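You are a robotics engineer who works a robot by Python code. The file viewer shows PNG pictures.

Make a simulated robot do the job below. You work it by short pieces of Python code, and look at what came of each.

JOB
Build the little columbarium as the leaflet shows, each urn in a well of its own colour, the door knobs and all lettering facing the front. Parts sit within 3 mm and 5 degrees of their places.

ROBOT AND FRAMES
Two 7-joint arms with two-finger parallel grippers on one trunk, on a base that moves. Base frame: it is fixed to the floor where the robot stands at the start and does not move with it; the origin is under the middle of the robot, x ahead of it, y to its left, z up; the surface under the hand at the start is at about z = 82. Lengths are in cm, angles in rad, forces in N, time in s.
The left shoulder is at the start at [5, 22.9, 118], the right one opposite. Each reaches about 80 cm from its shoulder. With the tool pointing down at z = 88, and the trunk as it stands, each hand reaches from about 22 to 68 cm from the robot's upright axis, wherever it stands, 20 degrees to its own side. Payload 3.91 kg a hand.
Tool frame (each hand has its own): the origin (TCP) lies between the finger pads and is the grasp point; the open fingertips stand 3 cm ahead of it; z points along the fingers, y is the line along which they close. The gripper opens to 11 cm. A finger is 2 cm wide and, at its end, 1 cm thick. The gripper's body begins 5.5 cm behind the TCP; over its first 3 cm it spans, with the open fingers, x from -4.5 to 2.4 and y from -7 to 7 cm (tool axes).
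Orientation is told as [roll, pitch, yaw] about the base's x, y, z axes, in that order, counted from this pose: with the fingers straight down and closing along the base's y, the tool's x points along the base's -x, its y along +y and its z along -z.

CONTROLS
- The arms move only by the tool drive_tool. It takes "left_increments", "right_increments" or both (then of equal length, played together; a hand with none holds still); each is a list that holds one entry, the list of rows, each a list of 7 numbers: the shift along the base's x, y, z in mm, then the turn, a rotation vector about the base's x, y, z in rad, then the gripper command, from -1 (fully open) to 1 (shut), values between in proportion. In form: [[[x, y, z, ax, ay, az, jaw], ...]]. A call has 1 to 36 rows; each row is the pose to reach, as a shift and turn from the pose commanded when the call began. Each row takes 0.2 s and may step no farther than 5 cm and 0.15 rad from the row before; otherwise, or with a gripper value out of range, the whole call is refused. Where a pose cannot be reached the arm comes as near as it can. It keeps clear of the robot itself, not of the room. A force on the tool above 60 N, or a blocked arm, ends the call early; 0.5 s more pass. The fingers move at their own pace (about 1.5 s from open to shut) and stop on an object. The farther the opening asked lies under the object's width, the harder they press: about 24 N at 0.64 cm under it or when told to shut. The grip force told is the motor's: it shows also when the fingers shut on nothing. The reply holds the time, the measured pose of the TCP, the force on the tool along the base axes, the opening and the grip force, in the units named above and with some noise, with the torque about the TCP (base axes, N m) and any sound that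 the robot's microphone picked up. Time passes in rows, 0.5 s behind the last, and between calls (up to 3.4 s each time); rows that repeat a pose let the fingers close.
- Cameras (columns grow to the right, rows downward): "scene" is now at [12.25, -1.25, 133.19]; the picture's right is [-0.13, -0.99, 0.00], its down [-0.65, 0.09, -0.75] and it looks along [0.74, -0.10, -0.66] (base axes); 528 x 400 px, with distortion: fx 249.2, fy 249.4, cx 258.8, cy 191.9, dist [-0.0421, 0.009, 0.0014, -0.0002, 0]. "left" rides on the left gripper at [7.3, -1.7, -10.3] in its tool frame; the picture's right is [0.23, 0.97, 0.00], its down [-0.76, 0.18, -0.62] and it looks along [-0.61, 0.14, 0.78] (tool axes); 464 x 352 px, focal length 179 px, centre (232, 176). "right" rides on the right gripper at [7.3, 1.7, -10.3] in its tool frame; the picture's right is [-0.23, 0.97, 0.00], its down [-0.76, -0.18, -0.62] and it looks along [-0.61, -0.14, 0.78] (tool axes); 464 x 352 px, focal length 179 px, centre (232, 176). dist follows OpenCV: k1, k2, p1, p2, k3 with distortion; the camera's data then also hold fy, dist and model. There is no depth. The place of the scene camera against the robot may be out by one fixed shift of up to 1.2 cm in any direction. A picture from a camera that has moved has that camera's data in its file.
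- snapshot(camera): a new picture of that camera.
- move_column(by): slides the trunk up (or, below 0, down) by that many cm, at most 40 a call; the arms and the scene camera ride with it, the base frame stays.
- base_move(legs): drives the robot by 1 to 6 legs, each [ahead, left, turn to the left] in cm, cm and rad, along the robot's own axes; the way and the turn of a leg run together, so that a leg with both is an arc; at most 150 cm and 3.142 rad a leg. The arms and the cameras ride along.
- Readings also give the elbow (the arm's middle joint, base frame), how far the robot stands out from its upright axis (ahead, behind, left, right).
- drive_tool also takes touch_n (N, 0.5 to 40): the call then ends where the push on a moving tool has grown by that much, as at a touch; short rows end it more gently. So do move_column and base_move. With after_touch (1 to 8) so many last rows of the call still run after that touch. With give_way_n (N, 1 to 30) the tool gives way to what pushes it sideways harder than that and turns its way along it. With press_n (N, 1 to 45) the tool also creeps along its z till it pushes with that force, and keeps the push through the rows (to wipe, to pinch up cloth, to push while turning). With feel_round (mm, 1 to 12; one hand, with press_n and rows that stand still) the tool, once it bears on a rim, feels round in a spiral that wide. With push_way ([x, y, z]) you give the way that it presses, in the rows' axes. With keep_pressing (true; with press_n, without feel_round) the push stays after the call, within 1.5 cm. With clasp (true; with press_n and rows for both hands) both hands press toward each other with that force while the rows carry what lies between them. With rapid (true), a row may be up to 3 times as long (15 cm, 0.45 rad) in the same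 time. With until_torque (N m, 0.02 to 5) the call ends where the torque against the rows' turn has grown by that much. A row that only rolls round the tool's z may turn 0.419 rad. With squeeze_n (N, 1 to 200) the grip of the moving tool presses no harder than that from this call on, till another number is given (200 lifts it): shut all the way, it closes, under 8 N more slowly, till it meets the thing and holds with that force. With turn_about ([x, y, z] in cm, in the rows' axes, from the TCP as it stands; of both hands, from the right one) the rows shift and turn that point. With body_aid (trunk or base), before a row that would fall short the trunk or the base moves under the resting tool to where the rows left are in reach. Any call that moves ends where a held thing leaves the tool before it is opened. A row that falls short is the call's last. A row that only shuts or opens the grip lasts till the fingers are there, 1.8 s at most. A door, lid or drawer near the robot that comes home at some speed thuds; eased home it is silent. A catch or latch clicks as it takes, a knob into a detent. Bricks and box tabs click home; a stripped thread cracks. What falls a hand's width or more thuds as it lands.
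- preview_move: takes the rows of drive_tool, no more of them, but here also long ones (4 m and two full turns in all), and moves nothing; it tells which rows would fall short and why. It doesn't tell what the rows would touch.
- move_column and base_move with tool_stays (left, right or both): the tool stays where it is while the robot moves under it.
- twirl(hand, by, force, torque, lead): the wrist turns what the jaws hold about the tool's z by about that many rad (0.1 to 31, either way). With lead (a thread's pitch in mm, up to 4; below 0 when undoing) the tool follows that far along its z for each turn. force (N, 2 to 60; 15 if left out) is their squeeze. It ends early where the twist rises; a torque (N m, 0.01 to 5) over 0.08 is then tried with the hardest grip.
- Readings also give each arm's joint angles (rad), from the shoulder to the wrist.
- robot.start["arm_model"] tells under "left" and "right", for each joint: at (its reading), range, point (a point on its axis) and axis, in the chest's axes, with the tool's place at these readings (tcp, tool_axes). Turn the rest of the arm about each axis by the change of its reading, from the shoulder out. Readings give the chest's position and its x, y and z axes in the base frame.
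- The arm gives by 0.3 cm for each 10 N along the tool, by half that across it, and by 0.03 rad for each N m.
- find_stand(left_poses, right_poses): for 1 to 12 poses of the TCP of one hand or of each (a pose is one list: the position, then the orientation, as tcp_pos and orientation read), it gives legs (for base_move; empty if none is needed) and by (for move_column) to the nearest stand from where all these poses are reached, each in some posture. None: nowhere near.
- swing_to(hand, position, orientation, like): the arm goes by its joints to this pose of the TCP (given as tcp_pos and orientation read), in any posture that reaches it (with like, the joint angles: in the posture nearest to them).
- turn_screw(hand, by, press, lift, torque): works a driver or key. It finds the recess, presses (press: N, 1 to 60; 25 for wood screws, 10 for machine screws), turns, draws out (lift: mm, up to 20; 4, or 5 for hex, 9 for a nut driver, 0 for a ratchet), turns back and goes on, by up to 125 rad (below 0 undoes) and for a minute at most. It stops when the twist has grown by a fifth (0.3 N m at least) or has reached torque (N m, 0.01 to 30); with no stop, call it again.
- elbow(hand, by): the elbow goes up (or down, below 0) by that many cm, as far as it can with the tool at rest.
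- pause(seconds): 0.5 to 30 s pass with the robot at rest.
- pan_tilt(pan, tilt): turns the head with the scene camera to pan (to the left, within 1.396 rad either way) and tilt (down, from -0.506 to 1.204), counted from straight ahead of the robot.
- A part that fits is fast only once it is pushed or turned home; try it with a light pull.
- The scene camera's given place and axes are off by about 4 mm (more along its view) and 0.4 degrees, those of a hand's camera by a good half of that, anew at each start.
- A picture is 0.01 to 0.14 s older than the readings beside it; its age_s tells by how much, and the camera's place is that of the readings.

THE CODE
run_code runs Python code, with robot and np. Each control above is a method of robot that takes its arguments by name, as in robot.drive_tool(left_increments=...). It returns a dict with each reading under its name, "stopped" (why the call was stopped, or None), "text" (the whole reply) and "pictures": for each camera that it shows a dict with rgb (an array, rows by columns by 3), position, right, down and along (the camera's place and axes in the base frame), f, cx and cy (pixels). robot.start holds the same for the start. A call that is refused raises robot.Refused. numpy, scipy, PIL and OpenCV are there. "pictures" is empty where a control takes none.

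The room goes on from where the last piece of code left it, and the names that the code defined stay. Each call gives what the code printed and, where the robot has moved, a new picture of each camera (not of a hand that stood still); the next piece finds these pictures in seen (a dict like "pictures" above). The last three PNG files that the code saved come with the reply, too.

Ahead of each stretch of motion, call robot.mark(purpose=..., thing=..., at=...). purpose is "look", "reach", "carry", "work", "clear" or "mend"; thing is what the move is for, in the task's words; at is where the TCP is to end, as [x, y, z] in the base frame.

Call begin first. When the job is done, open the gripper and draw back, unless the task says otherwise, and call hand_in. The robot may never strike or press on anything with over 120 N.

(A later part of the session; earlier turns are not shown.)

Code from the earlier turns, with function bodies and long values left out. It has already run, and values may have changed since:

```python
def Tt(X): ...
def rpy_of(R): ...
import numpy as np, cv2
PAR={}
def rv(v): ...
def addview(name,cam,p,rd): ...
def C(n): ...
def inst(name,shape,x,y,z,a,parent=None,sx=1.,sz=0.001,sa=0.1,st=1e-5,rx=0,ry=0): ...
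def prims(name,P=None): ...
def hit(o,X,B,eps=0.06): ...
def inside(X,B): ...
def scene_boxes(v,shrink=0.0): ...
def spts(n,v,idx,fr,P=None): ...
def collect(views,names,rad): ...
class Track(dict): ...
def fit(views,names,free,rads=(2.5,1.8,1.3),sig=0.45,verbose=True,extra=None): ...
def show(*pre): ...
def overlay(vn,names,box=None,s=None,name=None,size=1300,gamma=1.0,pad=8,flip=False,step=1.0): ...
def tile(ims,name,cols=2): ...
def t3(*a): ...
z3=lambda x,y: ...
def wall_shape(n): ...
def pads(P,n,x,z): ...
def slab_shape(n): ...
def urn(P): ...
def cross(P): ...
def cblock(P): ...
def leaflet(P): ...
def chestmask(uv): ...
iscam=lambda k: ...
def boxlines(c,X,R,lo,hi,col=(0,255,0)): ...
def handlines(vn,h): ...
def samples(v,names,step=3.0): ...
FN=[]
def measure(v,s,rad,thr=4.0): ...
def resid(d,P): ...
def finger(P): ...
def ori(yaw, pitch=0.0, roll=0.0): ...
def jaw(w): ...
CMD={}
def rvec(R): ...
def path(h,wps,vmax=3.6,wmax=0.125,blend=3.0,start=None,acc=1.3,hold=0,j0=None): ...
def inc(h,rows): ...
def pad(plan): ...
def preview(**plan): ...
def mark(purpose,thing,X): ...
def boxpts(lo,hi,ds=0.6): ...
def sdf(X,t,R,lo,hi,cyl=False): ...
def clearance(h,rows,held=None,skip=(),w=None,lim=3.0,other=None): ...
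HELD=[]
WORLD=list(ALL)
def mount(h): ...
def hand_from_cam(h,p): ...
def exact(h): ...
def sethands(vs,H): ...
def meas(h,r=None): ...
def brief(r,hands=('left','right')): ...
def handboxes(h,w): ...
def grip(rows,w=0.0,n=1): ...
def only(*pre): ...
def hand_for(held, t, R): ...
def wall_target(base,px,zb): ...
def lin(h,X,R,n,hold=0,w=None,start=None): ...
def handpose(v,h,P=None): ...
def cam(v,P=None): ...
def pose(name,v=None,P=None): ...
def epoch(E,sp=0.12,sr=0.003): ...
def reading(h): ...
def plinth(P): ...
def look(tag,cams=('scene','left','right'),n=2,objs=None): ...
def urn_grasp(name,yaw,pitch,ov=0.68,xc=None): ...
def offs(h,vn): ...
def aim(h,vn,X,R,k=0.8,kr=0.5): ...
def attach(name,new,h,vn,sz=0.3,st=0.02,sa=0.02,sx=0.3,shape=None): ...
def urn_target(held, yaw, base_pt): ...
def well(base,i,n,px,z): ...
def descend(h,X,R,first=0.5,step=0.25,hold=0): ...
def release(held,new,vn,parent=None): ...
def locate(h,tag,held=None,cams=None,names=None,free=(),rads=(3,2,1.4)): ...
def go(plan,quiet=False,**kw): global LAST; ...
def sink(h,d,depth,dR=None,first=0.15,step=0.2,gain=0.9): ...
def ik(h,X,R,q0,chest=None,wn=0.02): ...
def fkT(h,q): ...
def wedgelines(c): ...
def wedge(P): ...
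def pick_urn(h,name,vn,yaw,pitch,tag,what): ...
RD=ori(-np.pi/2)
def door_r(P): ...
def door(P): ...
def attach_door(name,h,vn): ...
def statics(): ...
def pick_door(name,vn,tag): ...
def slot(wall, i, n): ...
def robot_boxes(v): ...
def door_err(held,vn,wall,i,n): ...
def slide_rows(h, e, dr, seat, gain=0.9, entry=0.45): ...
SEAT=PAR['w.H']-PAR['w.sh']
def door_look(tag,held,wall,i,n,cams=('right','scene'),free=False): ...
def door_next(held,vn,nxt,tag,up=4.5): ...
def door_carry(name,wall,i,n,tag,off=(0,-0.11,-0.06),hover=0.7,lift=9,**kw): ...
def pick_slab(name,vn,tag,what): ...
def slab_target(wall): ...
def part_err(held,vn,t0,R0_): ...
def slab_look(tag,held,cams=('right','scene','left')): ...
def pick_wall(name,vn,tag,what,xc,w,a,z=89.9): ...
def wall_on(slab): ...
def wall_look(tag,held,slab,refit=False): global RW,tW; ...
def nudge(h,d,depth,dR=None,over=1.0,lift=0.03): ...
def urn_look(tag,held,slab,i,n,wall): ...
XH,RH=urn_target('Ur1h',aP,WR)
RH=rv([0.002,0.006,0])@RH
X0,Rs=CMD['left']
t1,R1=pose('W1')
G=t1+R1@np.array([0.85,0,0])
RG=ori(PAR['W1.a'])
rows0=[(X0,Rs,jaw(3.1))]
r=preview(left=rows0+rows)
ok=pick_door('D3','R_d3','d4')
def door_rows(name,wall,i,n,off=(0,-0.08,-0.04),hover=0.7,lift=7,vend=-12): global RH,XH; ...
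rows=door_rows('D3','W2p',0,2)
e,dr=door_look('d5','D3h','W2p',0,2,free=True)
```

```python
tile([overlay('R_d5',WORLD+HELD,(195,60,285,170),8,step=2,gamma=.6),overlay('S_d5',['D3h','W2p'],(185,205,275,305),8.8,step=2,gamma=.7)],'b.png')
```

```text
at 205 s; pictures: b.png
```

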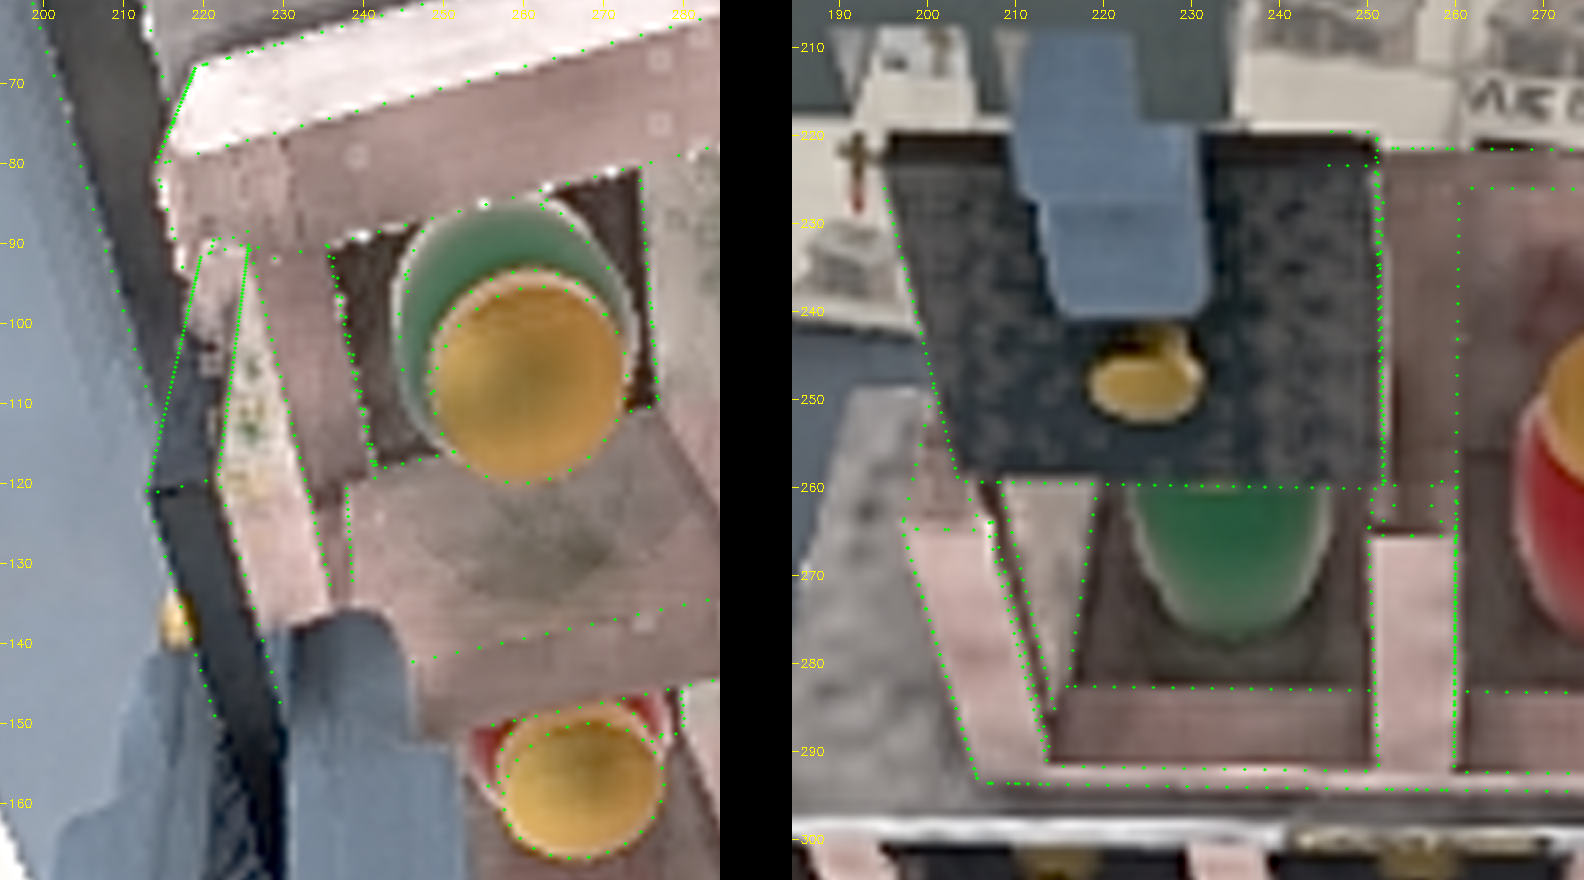

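```python
rows=slide_rows('right',e,dr,SEAT,gain=0.8);print(len(rows))
mark('carry','door',XH-[0,0,SEAT]);go({'right':rows},touch_n=5)
e,dr=door_look('d6','D3h','W2p',0,2)
```

```text
25
right rows 25 reads [ 60.082   6.021 103.811] rpy [-0.006 -0.006 -1.594] minus last row [0.136, 0.04, 0.735] [-0.002, 0.0024, -0.0028]
  t=210.1 stopped=stopped in row 25 (right hand): the force on the tool changed by as much as was asked; the commanded pose now lies on the row's line, as far along as the tool got chest z=118.1
  right F=[-0.2  0.5  0. ] M=[ 0.   -0.02 -0.01] w=0.54 gf=24.2 q=[2.02, 0.09, -1.83, 1.86, -1.17, 1.27, 0.09] elbow=[ 60. -23. 131.]
  right joints allow a turn about the tool's z of: [3.491, -3.142] | stopped in row 25 (right hand): the force on the tool changed by as much as was asked; the commanded pose now lies on the row's line, as far along as the tool got
n 1825 median |r| 0.20 px
door bottom - mouth [-0.001  0.004 -7.725] [-0.003  0.001 -0.001] cmd - seen (array([-0.028, -0.181, -0.05 ]), array([ 0.003, -0.002,  0.002]))
at 210 s; pictures: scene, right, a.png
```

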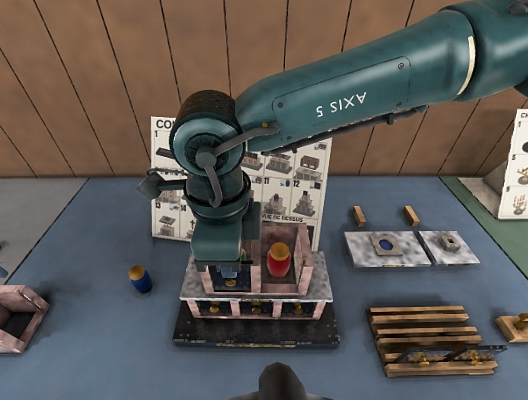

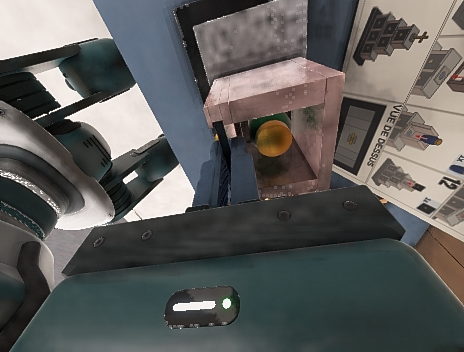

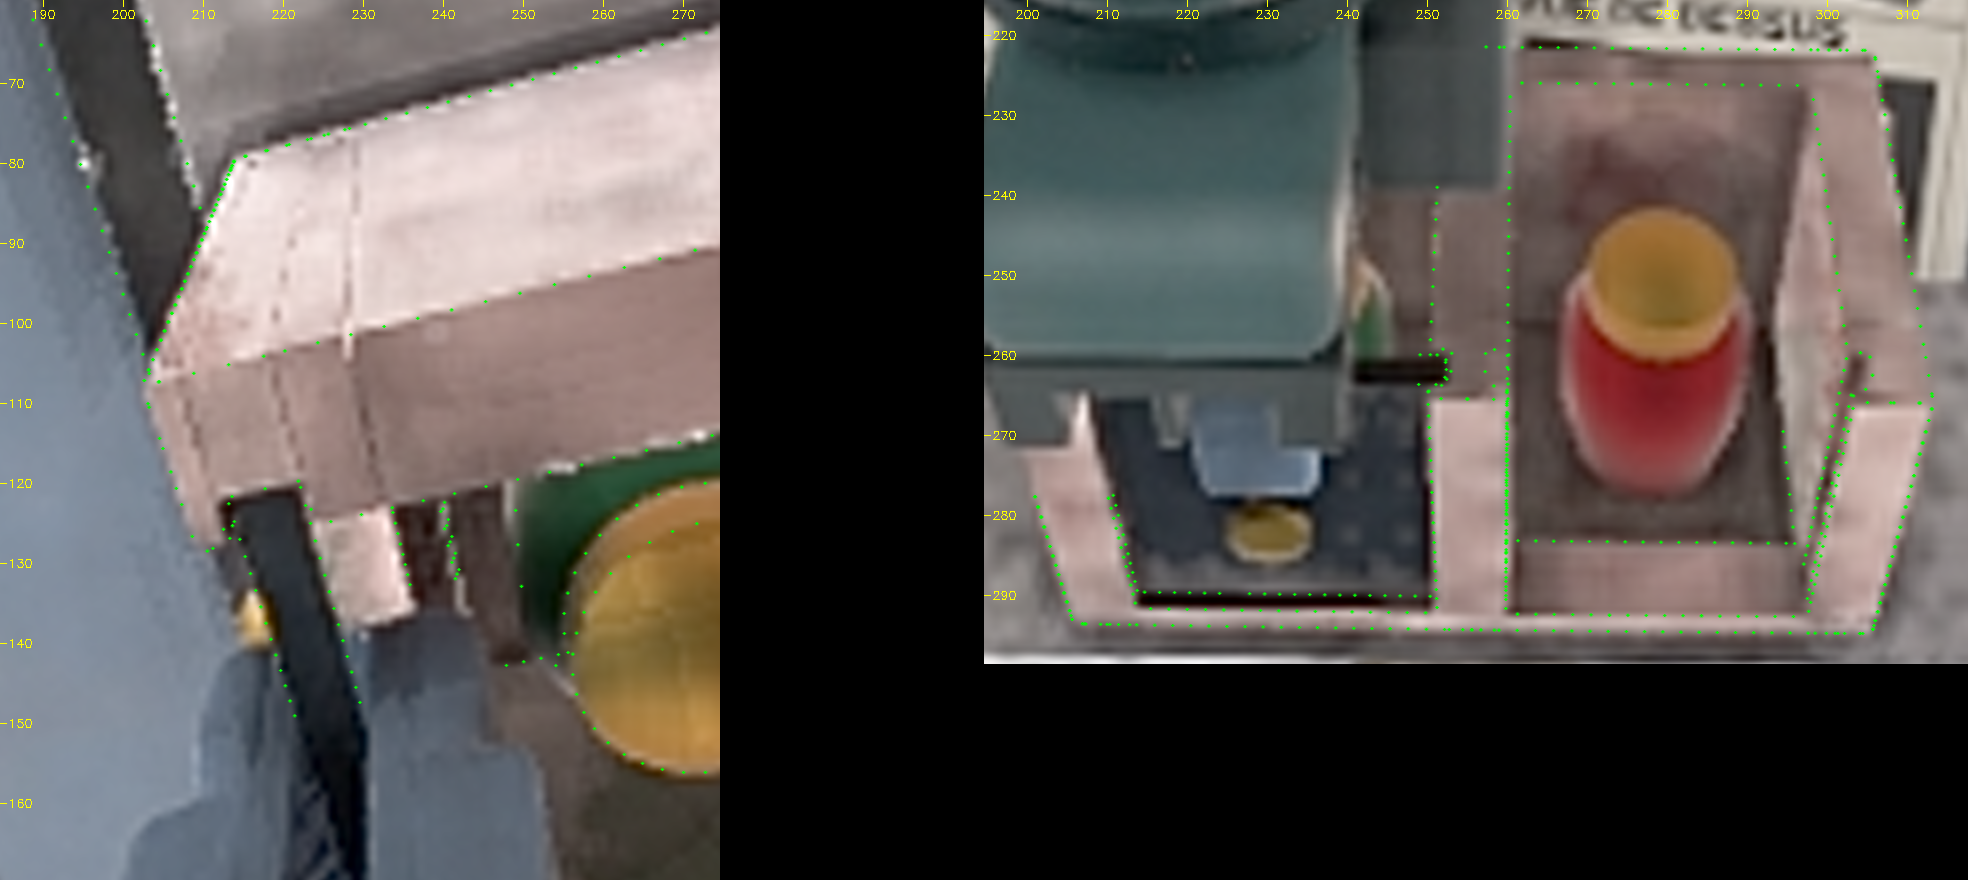

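```python
def door_go(held,vn,nxt,tag,wps,w0=1.4):
    X0,Rs=CMD['right'];t,_=pose(nxt);G=t+[0,0,PAR['dr.top']+1.0]
    rows=path('right',wps(X0,G),j0=jaw(w0),blend=2.0)
    rows=[(X0,Rs,jaw(w0))]+rows
    clearance('right',rows);r=preview(right=rows+[(G,RD,jaw(2))]);print(len(rows))
    return rows,G,'every row' in r['text']
release('D3h','D3p','R_d6')
rows,G,ok=door_go('D3h','R_d6','D1','d7',lambda X0,G:[(X0+[0,0,4.3],None,1.5),([57.5,-12,107.5],None,2.0),(G+[0.3,0.8,7.5],RD,2.2),(G+[0,0,3.0],RD,2.2)])
if ok:
    X0=CMD['right'][0]
    mark('clear','door',X0+[0,0,4.3]);go({'right':rows[:1]},quiet=True)
    mark('reach','door',G);go({'right':rows[1:]})
    V=look('d7',('right','scene'))
    fit(V,statics()+FN,only('hrd7','S_d7','D3p'),rads=(2.5,2,1.4));print(offs('right',V[0]));show('D3p')
    tile([overlay(V[0],WORLD+FN,(130,20,340,200),4,step=2,gamma=.7),overlay(V[1],WORLD,(160,200,350,350),4.3,step=2,gamma=.7)],'b.png')
```

```text
clearance right 18 rows: [(('tip', 'D3p'), (0.36, 0)), (('tip', 'Ug2p'), (0.56, 0)), (('finger', 'D3p'), (0.67, 0)), (('tip', 'D1'), (1.26, 17)), (('tip', 'W2p'), (1.65, 6)), (('finger', 'W2p'), (1.98, 0)), (('finger', 'Ug2p'), (2.55, 0))]
preview: every row is in reach
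18
right rows 17 reads [ 51.971 -34.088  93.861] rpy [-0.    -0.002 -1.577] minus last row [-0.115, -0.019, -0.222] [-0.0019, 0.0004, -0.0061]
  t=214.4 stopped=None chest z=118.1
  right F=[-0.3  0.  -0.3] M=[-0.02  0.01 -0.01] w=2.15 gf=0.1 q=[1.97, 1.77, -2.17, 2.46, -1.78, 1.5, -0.84] elbow=[ 28. -52. 115.]
  right joints allow a turn about the tool's z of: [3.84, -2.094]
n 1914 median |r| 0.20 px
(array([0.106, 0.006, 0.119]), array([ 0.002, -0.002,  0.005]))
D3p x=59.897(0.062) y=6.098(0.102) z=102.877(0.092) a=-0.0186(0.0111) rx=-0.0005(0.0096) ry=0.0018(0.0098)
at 214 s; pictures: scene, right, b.png
```

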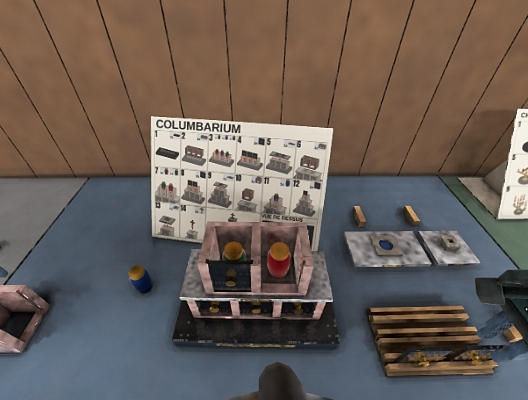

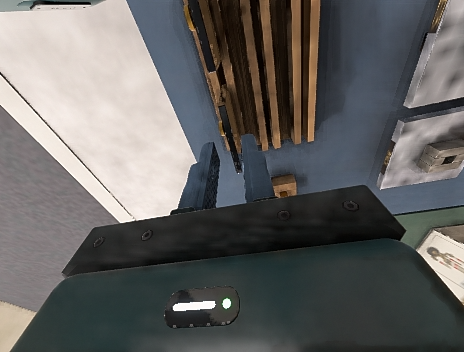

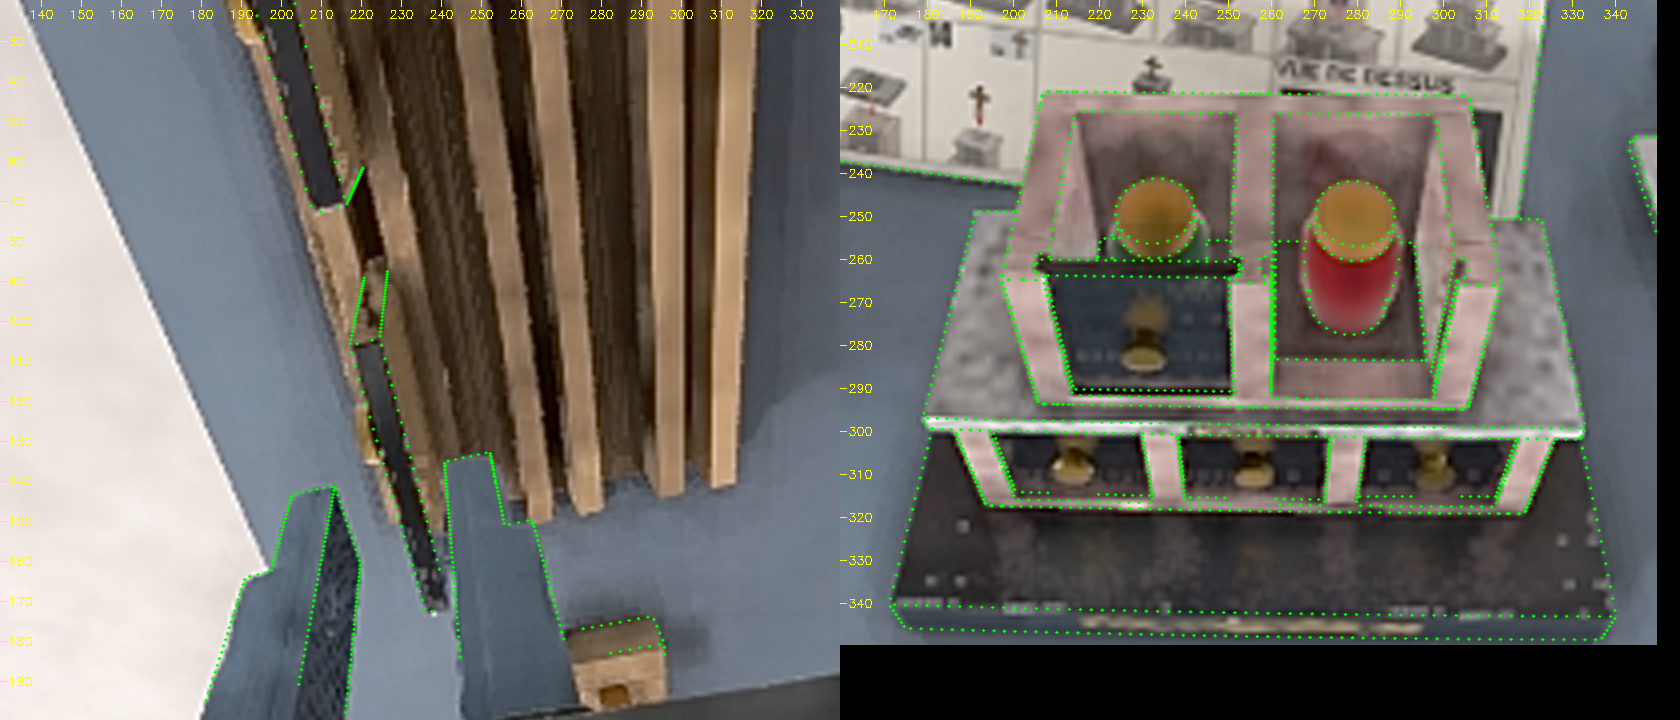

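```python
ok=pick_door('D1','R_d7','d8');print(ok)
rows=door_rows('D1','W2p',1,2,off=(0,-0.12,-0.04),lift=9,vend=-14)
```

```text
preview: every row is in reach
right rows 5 reads [ 52.191 -34.046  90.991] rpy [-0.     0.005 -1.572] minus last row [0.031, 0.019, -0.175] [0.0035, 0.0015, -0.004]
  t=215.9 stopped=None chest z=118.3
  right F=[ 0.1 -0.3 -0.3] M=[0.02 0.05 0.02] w=0.56 gf=23.5 q=[1.86, 1.72, -2.2, 2.43, -1.86, 1.38, -0.83] elbow=[ 29. -52. 116.]
  right joints allow a turn about the tool's z of: [3.84, -2.094]
(array([ 0.055, -0.07 ,  0.113]), array([-0.006, -0.001,  0.005]))
expected in hand [ 0.08 -0.02 -0.97] 1.57339747728843 [-0.007  0.     0.   ]
True
clearance right 18 rows: [(('held', 'W2p'), (0.66, 17)), (('held', 'table'), (1.06, 0)), (('held', 'D3p'), (1.18, 17)), (('held', 'D0'), (1.23, 0))]
preview: every row is in reach
18 [ 59.816  -1.241 111.607]
at 216 s; pictures: scene, right
```

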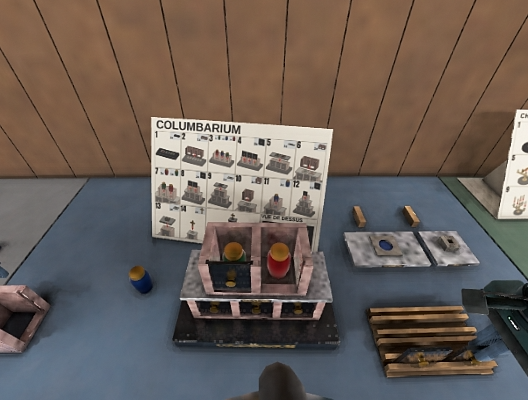

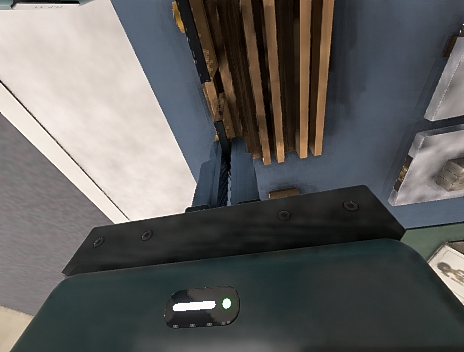

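```python
mark('carry','door',XH-[0,0,SEAT]);go({'right':rows})
e,dr=door_look('d9','D1h','W2p',1,2,free=True)
tile([overlay('R_d9',WORLD+HELD,(195,60,285,170),8,step=2,gamma=.6),overlay('S_d9',['D1h','W2p'],(235,205,325,305),8.8,step=2,gamma=.7)],'a.png')
```

```text
right rows 18 reads [ 59.885  -1.406 112.091] rpy [ 0.001  0.004 -1.589] minus last row [0.07, -0.045, -0.176] [-0.0007, -0.0013, 0.003]
  t=220.0 stopped=None chest z=117.9
  right F=[-0.3 -0.4 -0.9] M=[-0.01 -0.02  0.01] w=0.54 gf=23.8 q=[2.11, 0.38, -1.67, 1.98, -1.07, 1.47, -0.0] elbow=[ 57. -31. 133.]
  right joints allow a turn about the tool's z of: [3.84, -3.142]
n 2283 median |r| 0.21 px
door bottom - mouth [0.005 0.017 0.691] [ 0.001 -0.004  0.006] cmd - seen (array([ 0.031, -0.097, -0.012]), array([-0.001,  0.002, -0.005]))
D1h x=0.0507(0.0176) y=0.0021(0.0135) z=-0.951(0.027) a=1.572(0.003) rx=-0.0067(0.0039) ry=-0.0024(0.0027)
at 220 s; pictures: scene, right, a.png
```

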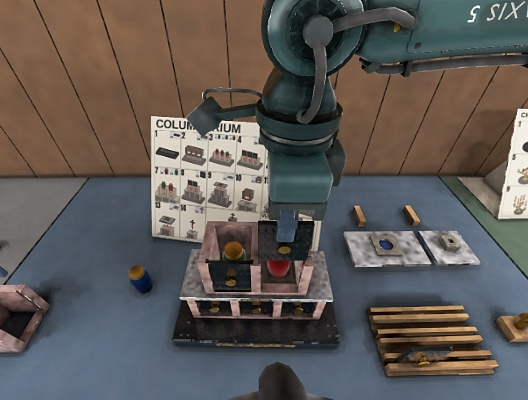

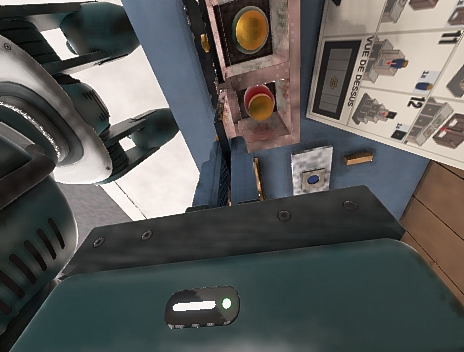

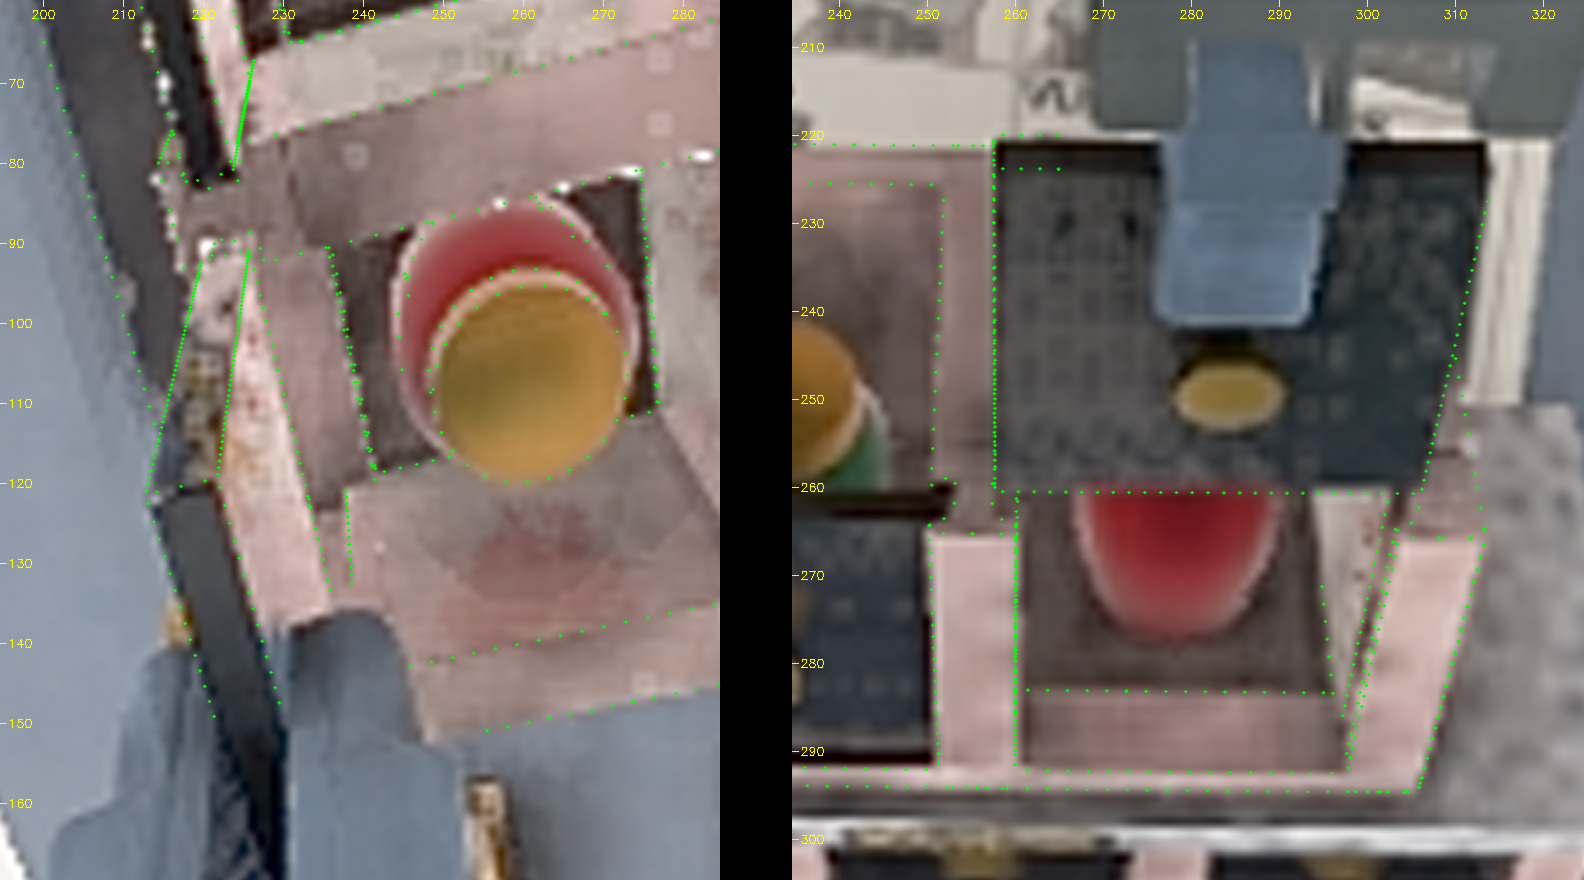

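```python
rows=slide_rows('right',e,dr,SEAT,gain=0.8);print(len(rows))
mark('carry','door',XH-[0,0,SEAT]);go({'right':rows},touch_n=5)
e,dr=door_look('e1','D1h','W2p',1,2)
```

```text
25
right rows 25 reads [ 59.803  -1.294 103.785] rpy [ 0.001  0.007 -1.598] minus last row [-0.009, 0.081, 0.659] [0.0026, -0.0046, -0.0021]
  t=225.2 stopped=stopped in row 24 (right hand): the force on the tool changed by as much as was asked; the commanded pose now lies on the row's line, as far along as the tool got chest z=117.8
  right F=[-0.8  0.4  0.7] M=[ 0.04 -0.01  0.  ] w=0.54 gf=24.0 q=[2.0, 0.35, -1.82, 2.07, -1.25, 1.3, 0.07] elbow=[ 59. -31. 130.]
  right joints allow a turn about the tool's z of: [3.84, -3.142] | stopped in row 24 (right hand): the force on the tool changed by as much as was asked; the commanded pose now lies on the row's line, as far along as the tool got
n 1886 median |r| 0.21 px
door bottom - mouth [-0.025  0.051 -7.742] [ 0.001 -0.005 -0.002] cmd - seen (array([ 0.063, -0.145, -0.061]), array([-0.002,  0.005, -0.001]))
at 225 s; pictures: scene, right, a.png
```

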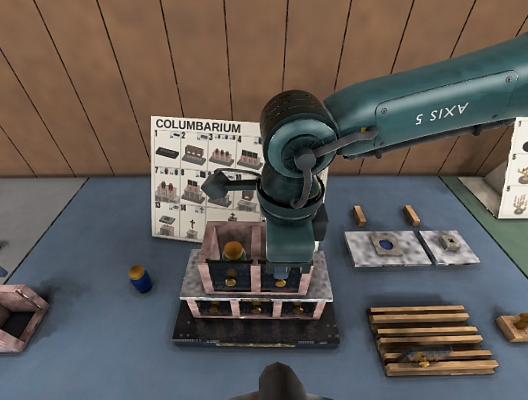

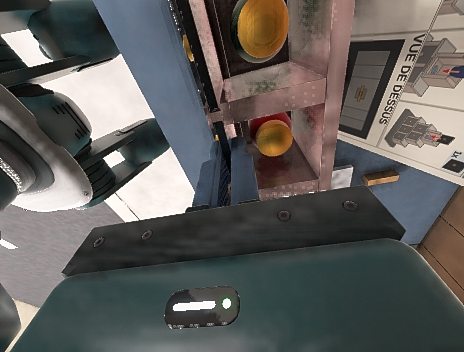

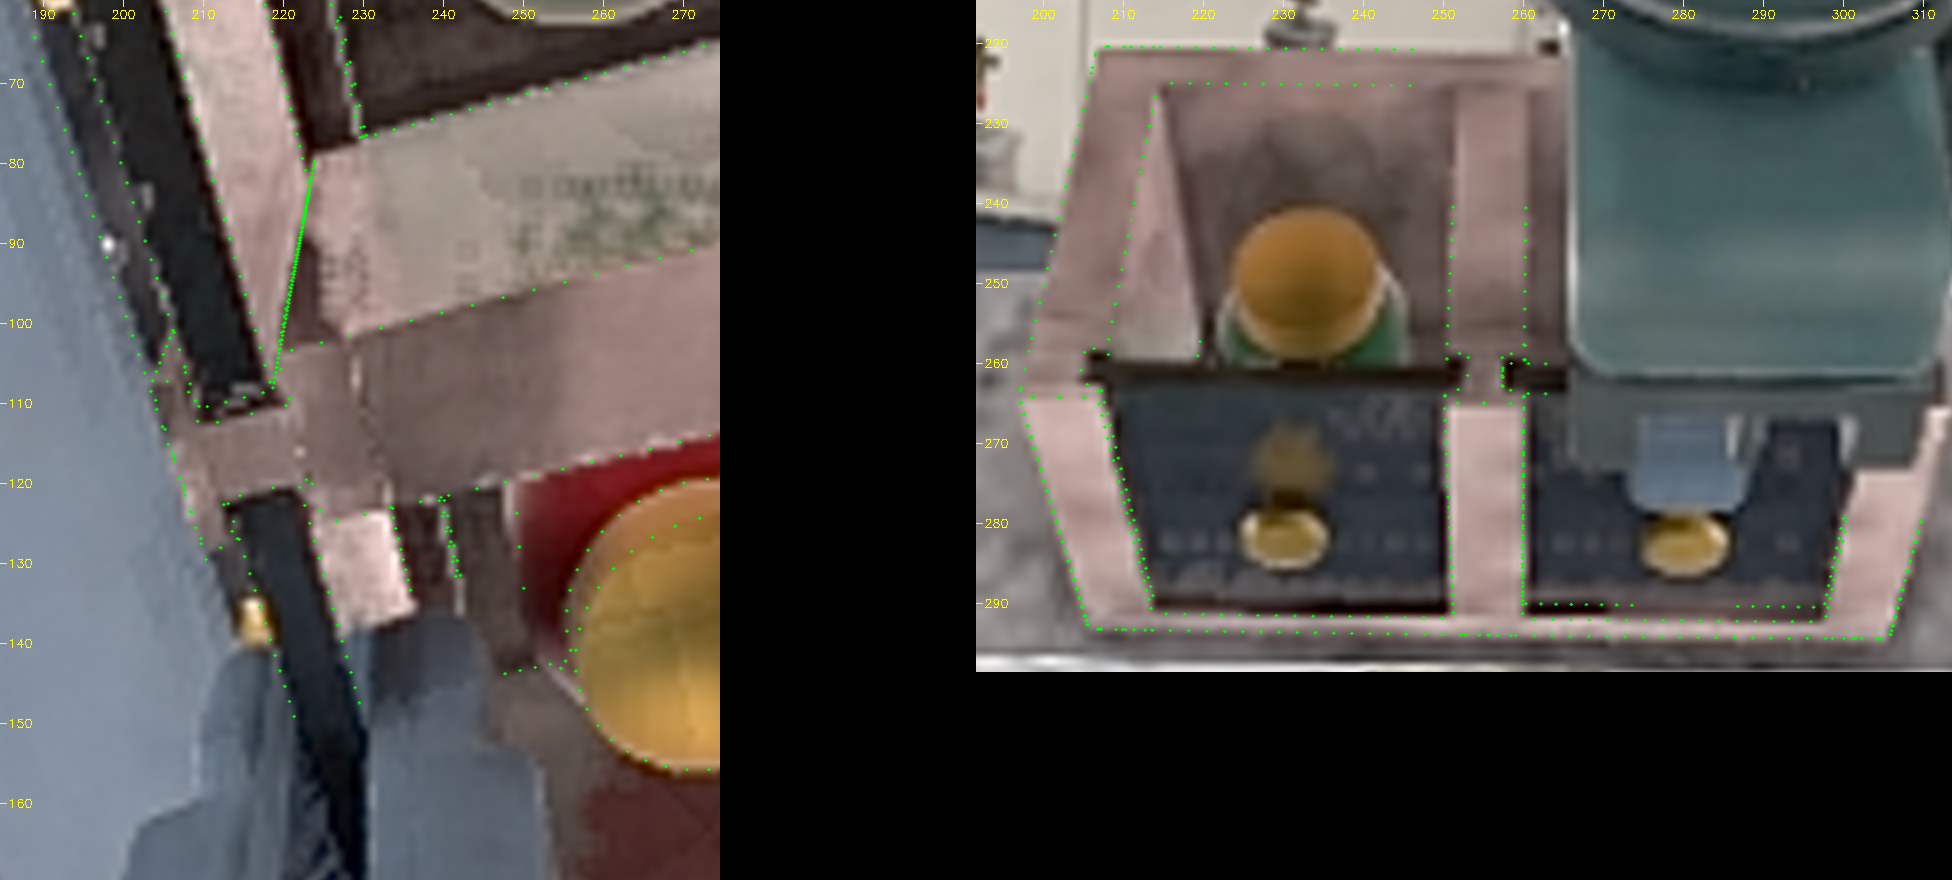

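```python
release('D1h','D1p','R_e1')
X0,Rs=CMD['right'];t,_=pose('S2');G=t+[0.02,0,1.3];RG=ori(-np.pi/2+PAR['S2.a'])
rows=path('right',[(X0+[0,0,4.3],None,1.5),([63,-14,107],None,5.0),(G+[-1.5,0,9.5],RG,10.4),(G+[0,0,3.2],RG,10.4)],j0=jaw(1.4),blend=2.0)
rows0=[(X0,Rs,jaw(1.4))]
clearance('right',rows);r=preview(right=rows0+rows+[(G,RG,jaw(10.4))]);print(len(rows))
if 'every row' in r['text']:
    mark('clear','door',X0+[0,0,4.3]);go({'right':rows0},quiet=True)
    mark('reach','middle slab',G);go({'right':rows})
    V=look('e2',('right','scene'))
    fit(V,statics()+FN,only('hre2','S_e2','D1p','S2'),rads=(2.5,2,1.4));print(offs('right',V[0]));show('D1p','S2')
    tile([overlay(V[0],WORLD+FN,(100,0,380,200),3.4,step=2,gamma=.9),overlay(V[1],WORLD,(160,200,350,350),4.3,step=2,gamma=.7)],'b.png')
```

```text
clearance right 16 rows: [(('tip', 'D1p'), (0.35, 0)), (('tip', 'Ur1p'), (0.67, 0)), (('finger', 'D1p'), (1.17, 0)), (('tip', 'S2'), (1.56, 15)), (('tip', 'W2p'), (1.68, 3)), (('finger', 'W2p'), (2.19, 0))]
preview: every row is in reach
16
right rows 16 reads [ 74.755 -28.137  89.953] rpy [-0.003  0.003 -1.57 ] minus last row [-0.112, -0.058, -0.098] [0.0033, 0.0025, 0.0016]
  t=229.4 stopped=None chest z=117.8
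  right F=[0.6 0.3 0.5] M=[ 0.04 -0.01 -0.01] w=10.38 gf=0.1 q=[1.7, 0.91, -2.03, 1.66, -1.52, 1.21, -0.86] elbow=[ 52. -45. 119.]
  right joints allow a turn about the tool's z of: [3.84, -2.094]
n 1842 median |r| 0.17 px
(array([ 0.118, -0.066,  0.059]), array([-0.003, -0.001,  0.002]))
D1p x=59.736(0.062) y=-1.288(0.118) z=102.888(0.092) a=-0.0188(0.0112) rx=-0.0007(0.0096) ry=0.0026(0.0097)
S2 dr0=0.0002(0.0005) dp0=-0.0265(0.0235) dr1=0.0002(0.0004) dp1=-0.0329(0.0277) dr2=-0.0002(0.0003) dp2=-0.176(0.021) x=74.829(0.032) y=-28.072(0.030) z=3.560(0.047) a=0.0017(0.0018)
at 229 s; pictures: scene, right, b.png
```

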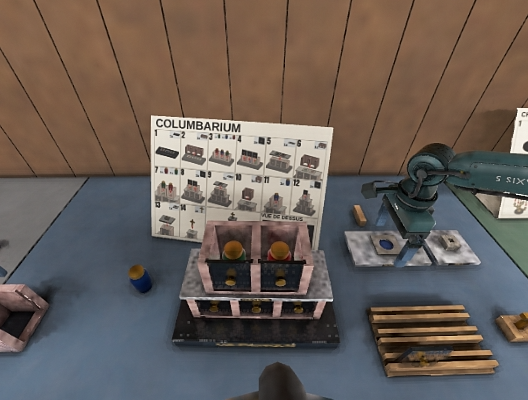

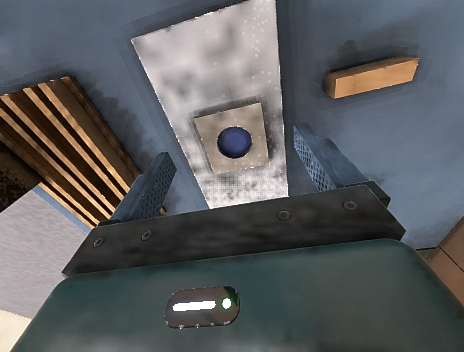

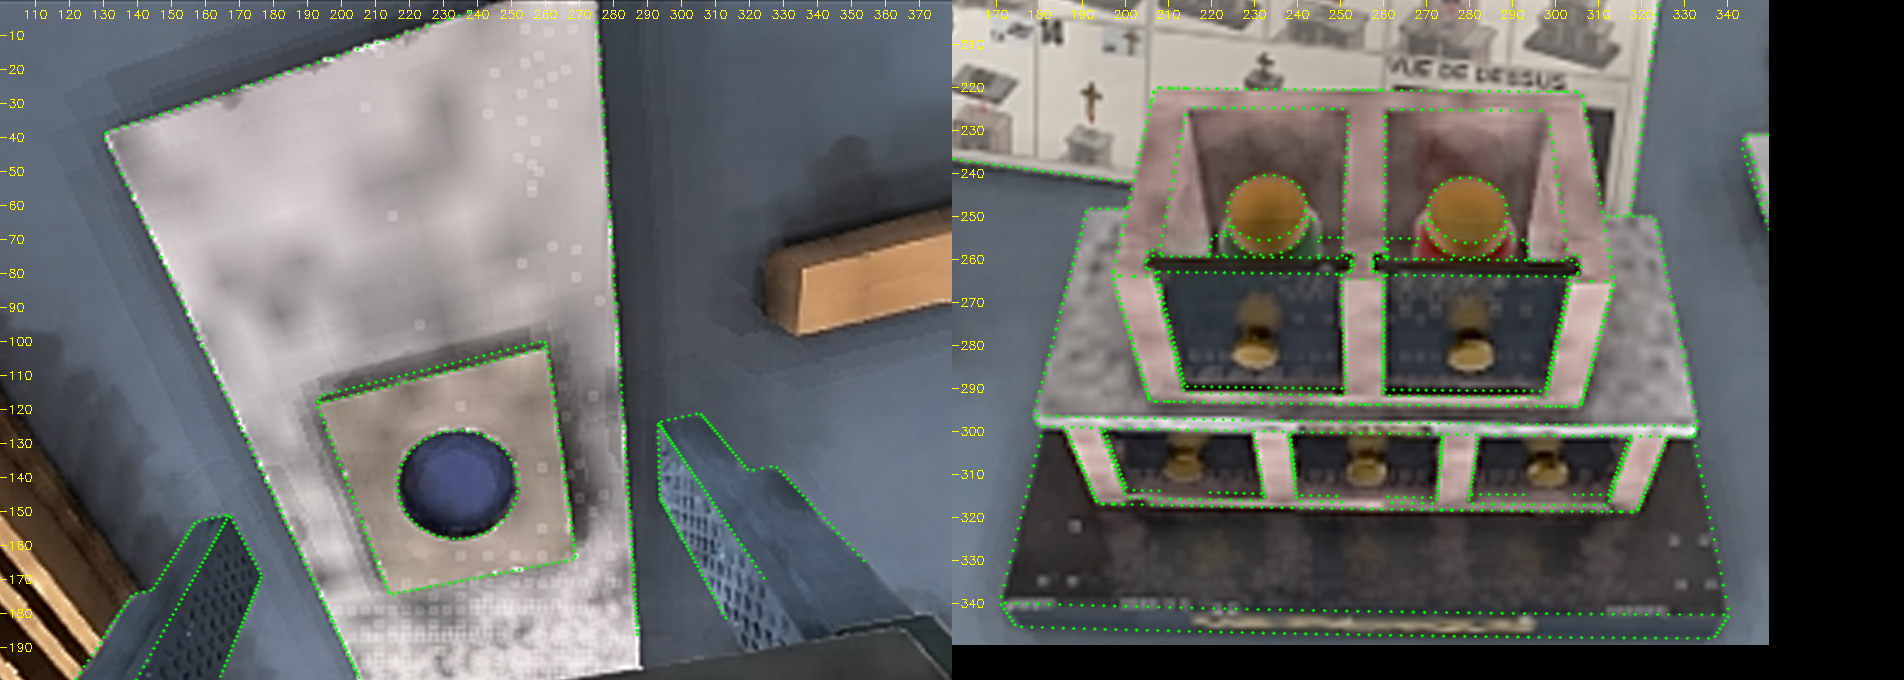

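```python
ok=pick_slab('S2','R_e2','e3','middle slab');print(ok)
tS,RS=slab_target('W2p');XH,RH=hand_for('S2h',tS,RS);print(tS,XH,rpy_of(RH))
X0,Rs=CMD['right'];XC=XH+[-0.04,-0.10,0]
rows=path('right',[(X0+[0,0,4],None),([66.5,-26,XH[2]+2.0],None),(XC+[0,-9,4.0],RH),(XC+[0,-0.5,3.2],RH),(XC+[0,0,1.0],RH)],vmax=3.2,acc=1.0,blend=2.0)
clearance('right',rows,'S2h',w=9.38);r=preview(right=rows);print(len(rows))
```

```text
preview: every row is in reach
right rows 5 reads [ 74.889 -28.147  86.965] rpy [-0.002  0.004 -1.57 ] minus last row [-0.042, -0.029, 0.051] [0.005, 0.0028, -0.0017]
  t=231.4 stopped=None chest z=117.8
  right F=[ 1.1 -1.   0.9] M=[0.05 0.02 0.03] w=9.37 gf=24.5 q=[1.63, 0.89, -2.04, 1.62, -1.55, 1.15, -0.86] elbow=[ 53. -45. 118.]
  right joints allow a turn about the tool's z of: [3.84, -2.094]
(array([ 0.087, -0.026,  0.022]), array([-0.003, -0.002,  0.001]))
S2h x=-0.0182(0.0000) y=-0.0140(0.0000) z=-1.319(0.000) a=1.571(0.000) rx=-0.0017(0.0000) ry=-0.0012(0.0000)
n 369 median |r| 0.17 px
S2h x=0.0263(0.0034) y=-0.0022(0.0039) z=-1.379(0.008) a=1.568(0.001) rx=-0.0041(0.0017) ry=0.0011(0.0028)
True
[ 63.33    2.297 103.898] [ 63.332   2.32  105.277] [ 0.001  0.002 -1.589]
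clearance right 20 rows: [(('tip', 'W2p'), (0.63, 19)), (('tip', 'D1p'), (0.97, 19)), (('tip', 'D3p'), (0.99, 19)), (('held', 'W2p'), (1.0, 19)), (('held', 'D3p'), (1.12, 19)), (('held', 'D1p'), (1.13, 19)), (('held', 'S1'), (1.48, 0)), (('tip', 'table'), (2.36, 0)), (('finger', 'W2p'), (2.98, 19))]
preview: every row is in reach
20
at 231 s; pictures: scene, right, a.png
```

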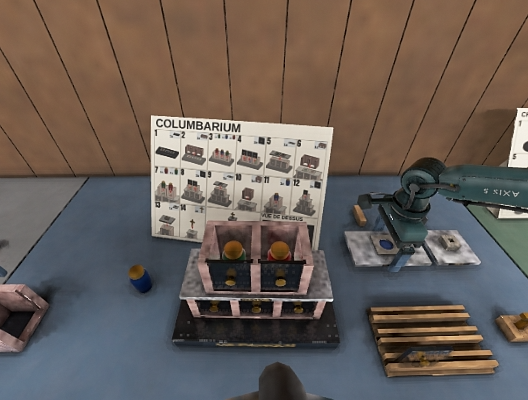

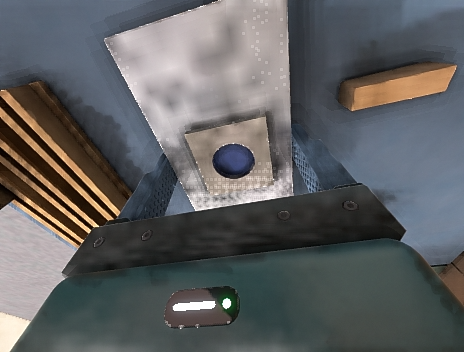

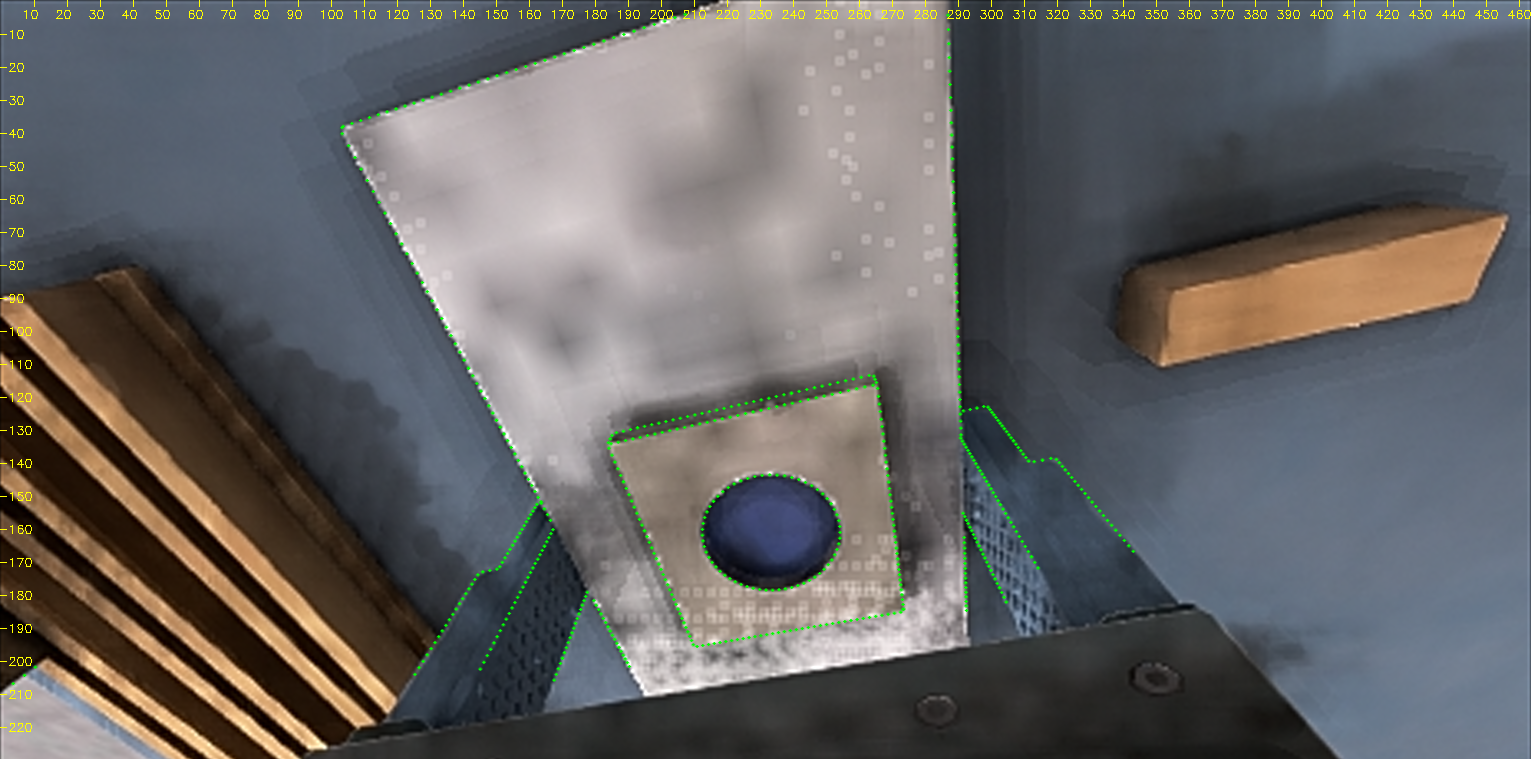

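```python
mark('carry','middle slab',XH);go({'right':rows})
def slab_look2(tag,held,box):
    V=look(tag,('right','scene'))
    fit(V,statics()+FN+[held],only('hr'+tag,'S_'+tag,held),rads=(2.5,2,1.4));show(held);print(offs('right',V[0]))
    e,dr=part_err(held,V[0],tS,RS);print('slab - place',e,dr)
    tile([overlay(V[0],WORLD+HELD,(60,0,400,220),2.8,step=2,gamma=.8),overlay(V[1],WORLD+HELD,box,4.5,step=2,gamma=.7)],'a.png')
    return e,dr
e,dr=slab_look2('e4','S2h',(165,190,350,330))
```

```text
right rows 20 reads [ 63.342   2.194 106.25 ] rpy [ 0.003  0.005 -1.59 ] minus last row [0.05, -0.026, -0.028] [0.0025, -0.0025, -0.0014]
  t=235.8 stopped=None chest z=118.0
  right F=[ 0.  -0.1 -6.2] M=[-0.01  0.03  0.03] w=9.37 gf=24.3 q=[2.0, 0.24, -1.77, 1.85, -1.2, 1.37, -0.02] elbow=[ 60. -27. 130.]
  right joints allow a turn about the tool's z of: [3.84, -2.967]
n 1541 median |r| 0.20 px
S2h x=0.0215(0.0036) y=-0.0001(0.0041) z=-1.380(0.009) a=1.568(0.001) rx=-0.0015(0.0019) ry=0.0002(0.0026)
(array([-0.029, -0.103,  0.042]), array([-0.   ,  0.   , -0.002]))
slab - place [-0.008  0.008  0.958] [ 0.003 -0.001  0.001]
at 236 s; pictures: scene, right, a.png
```

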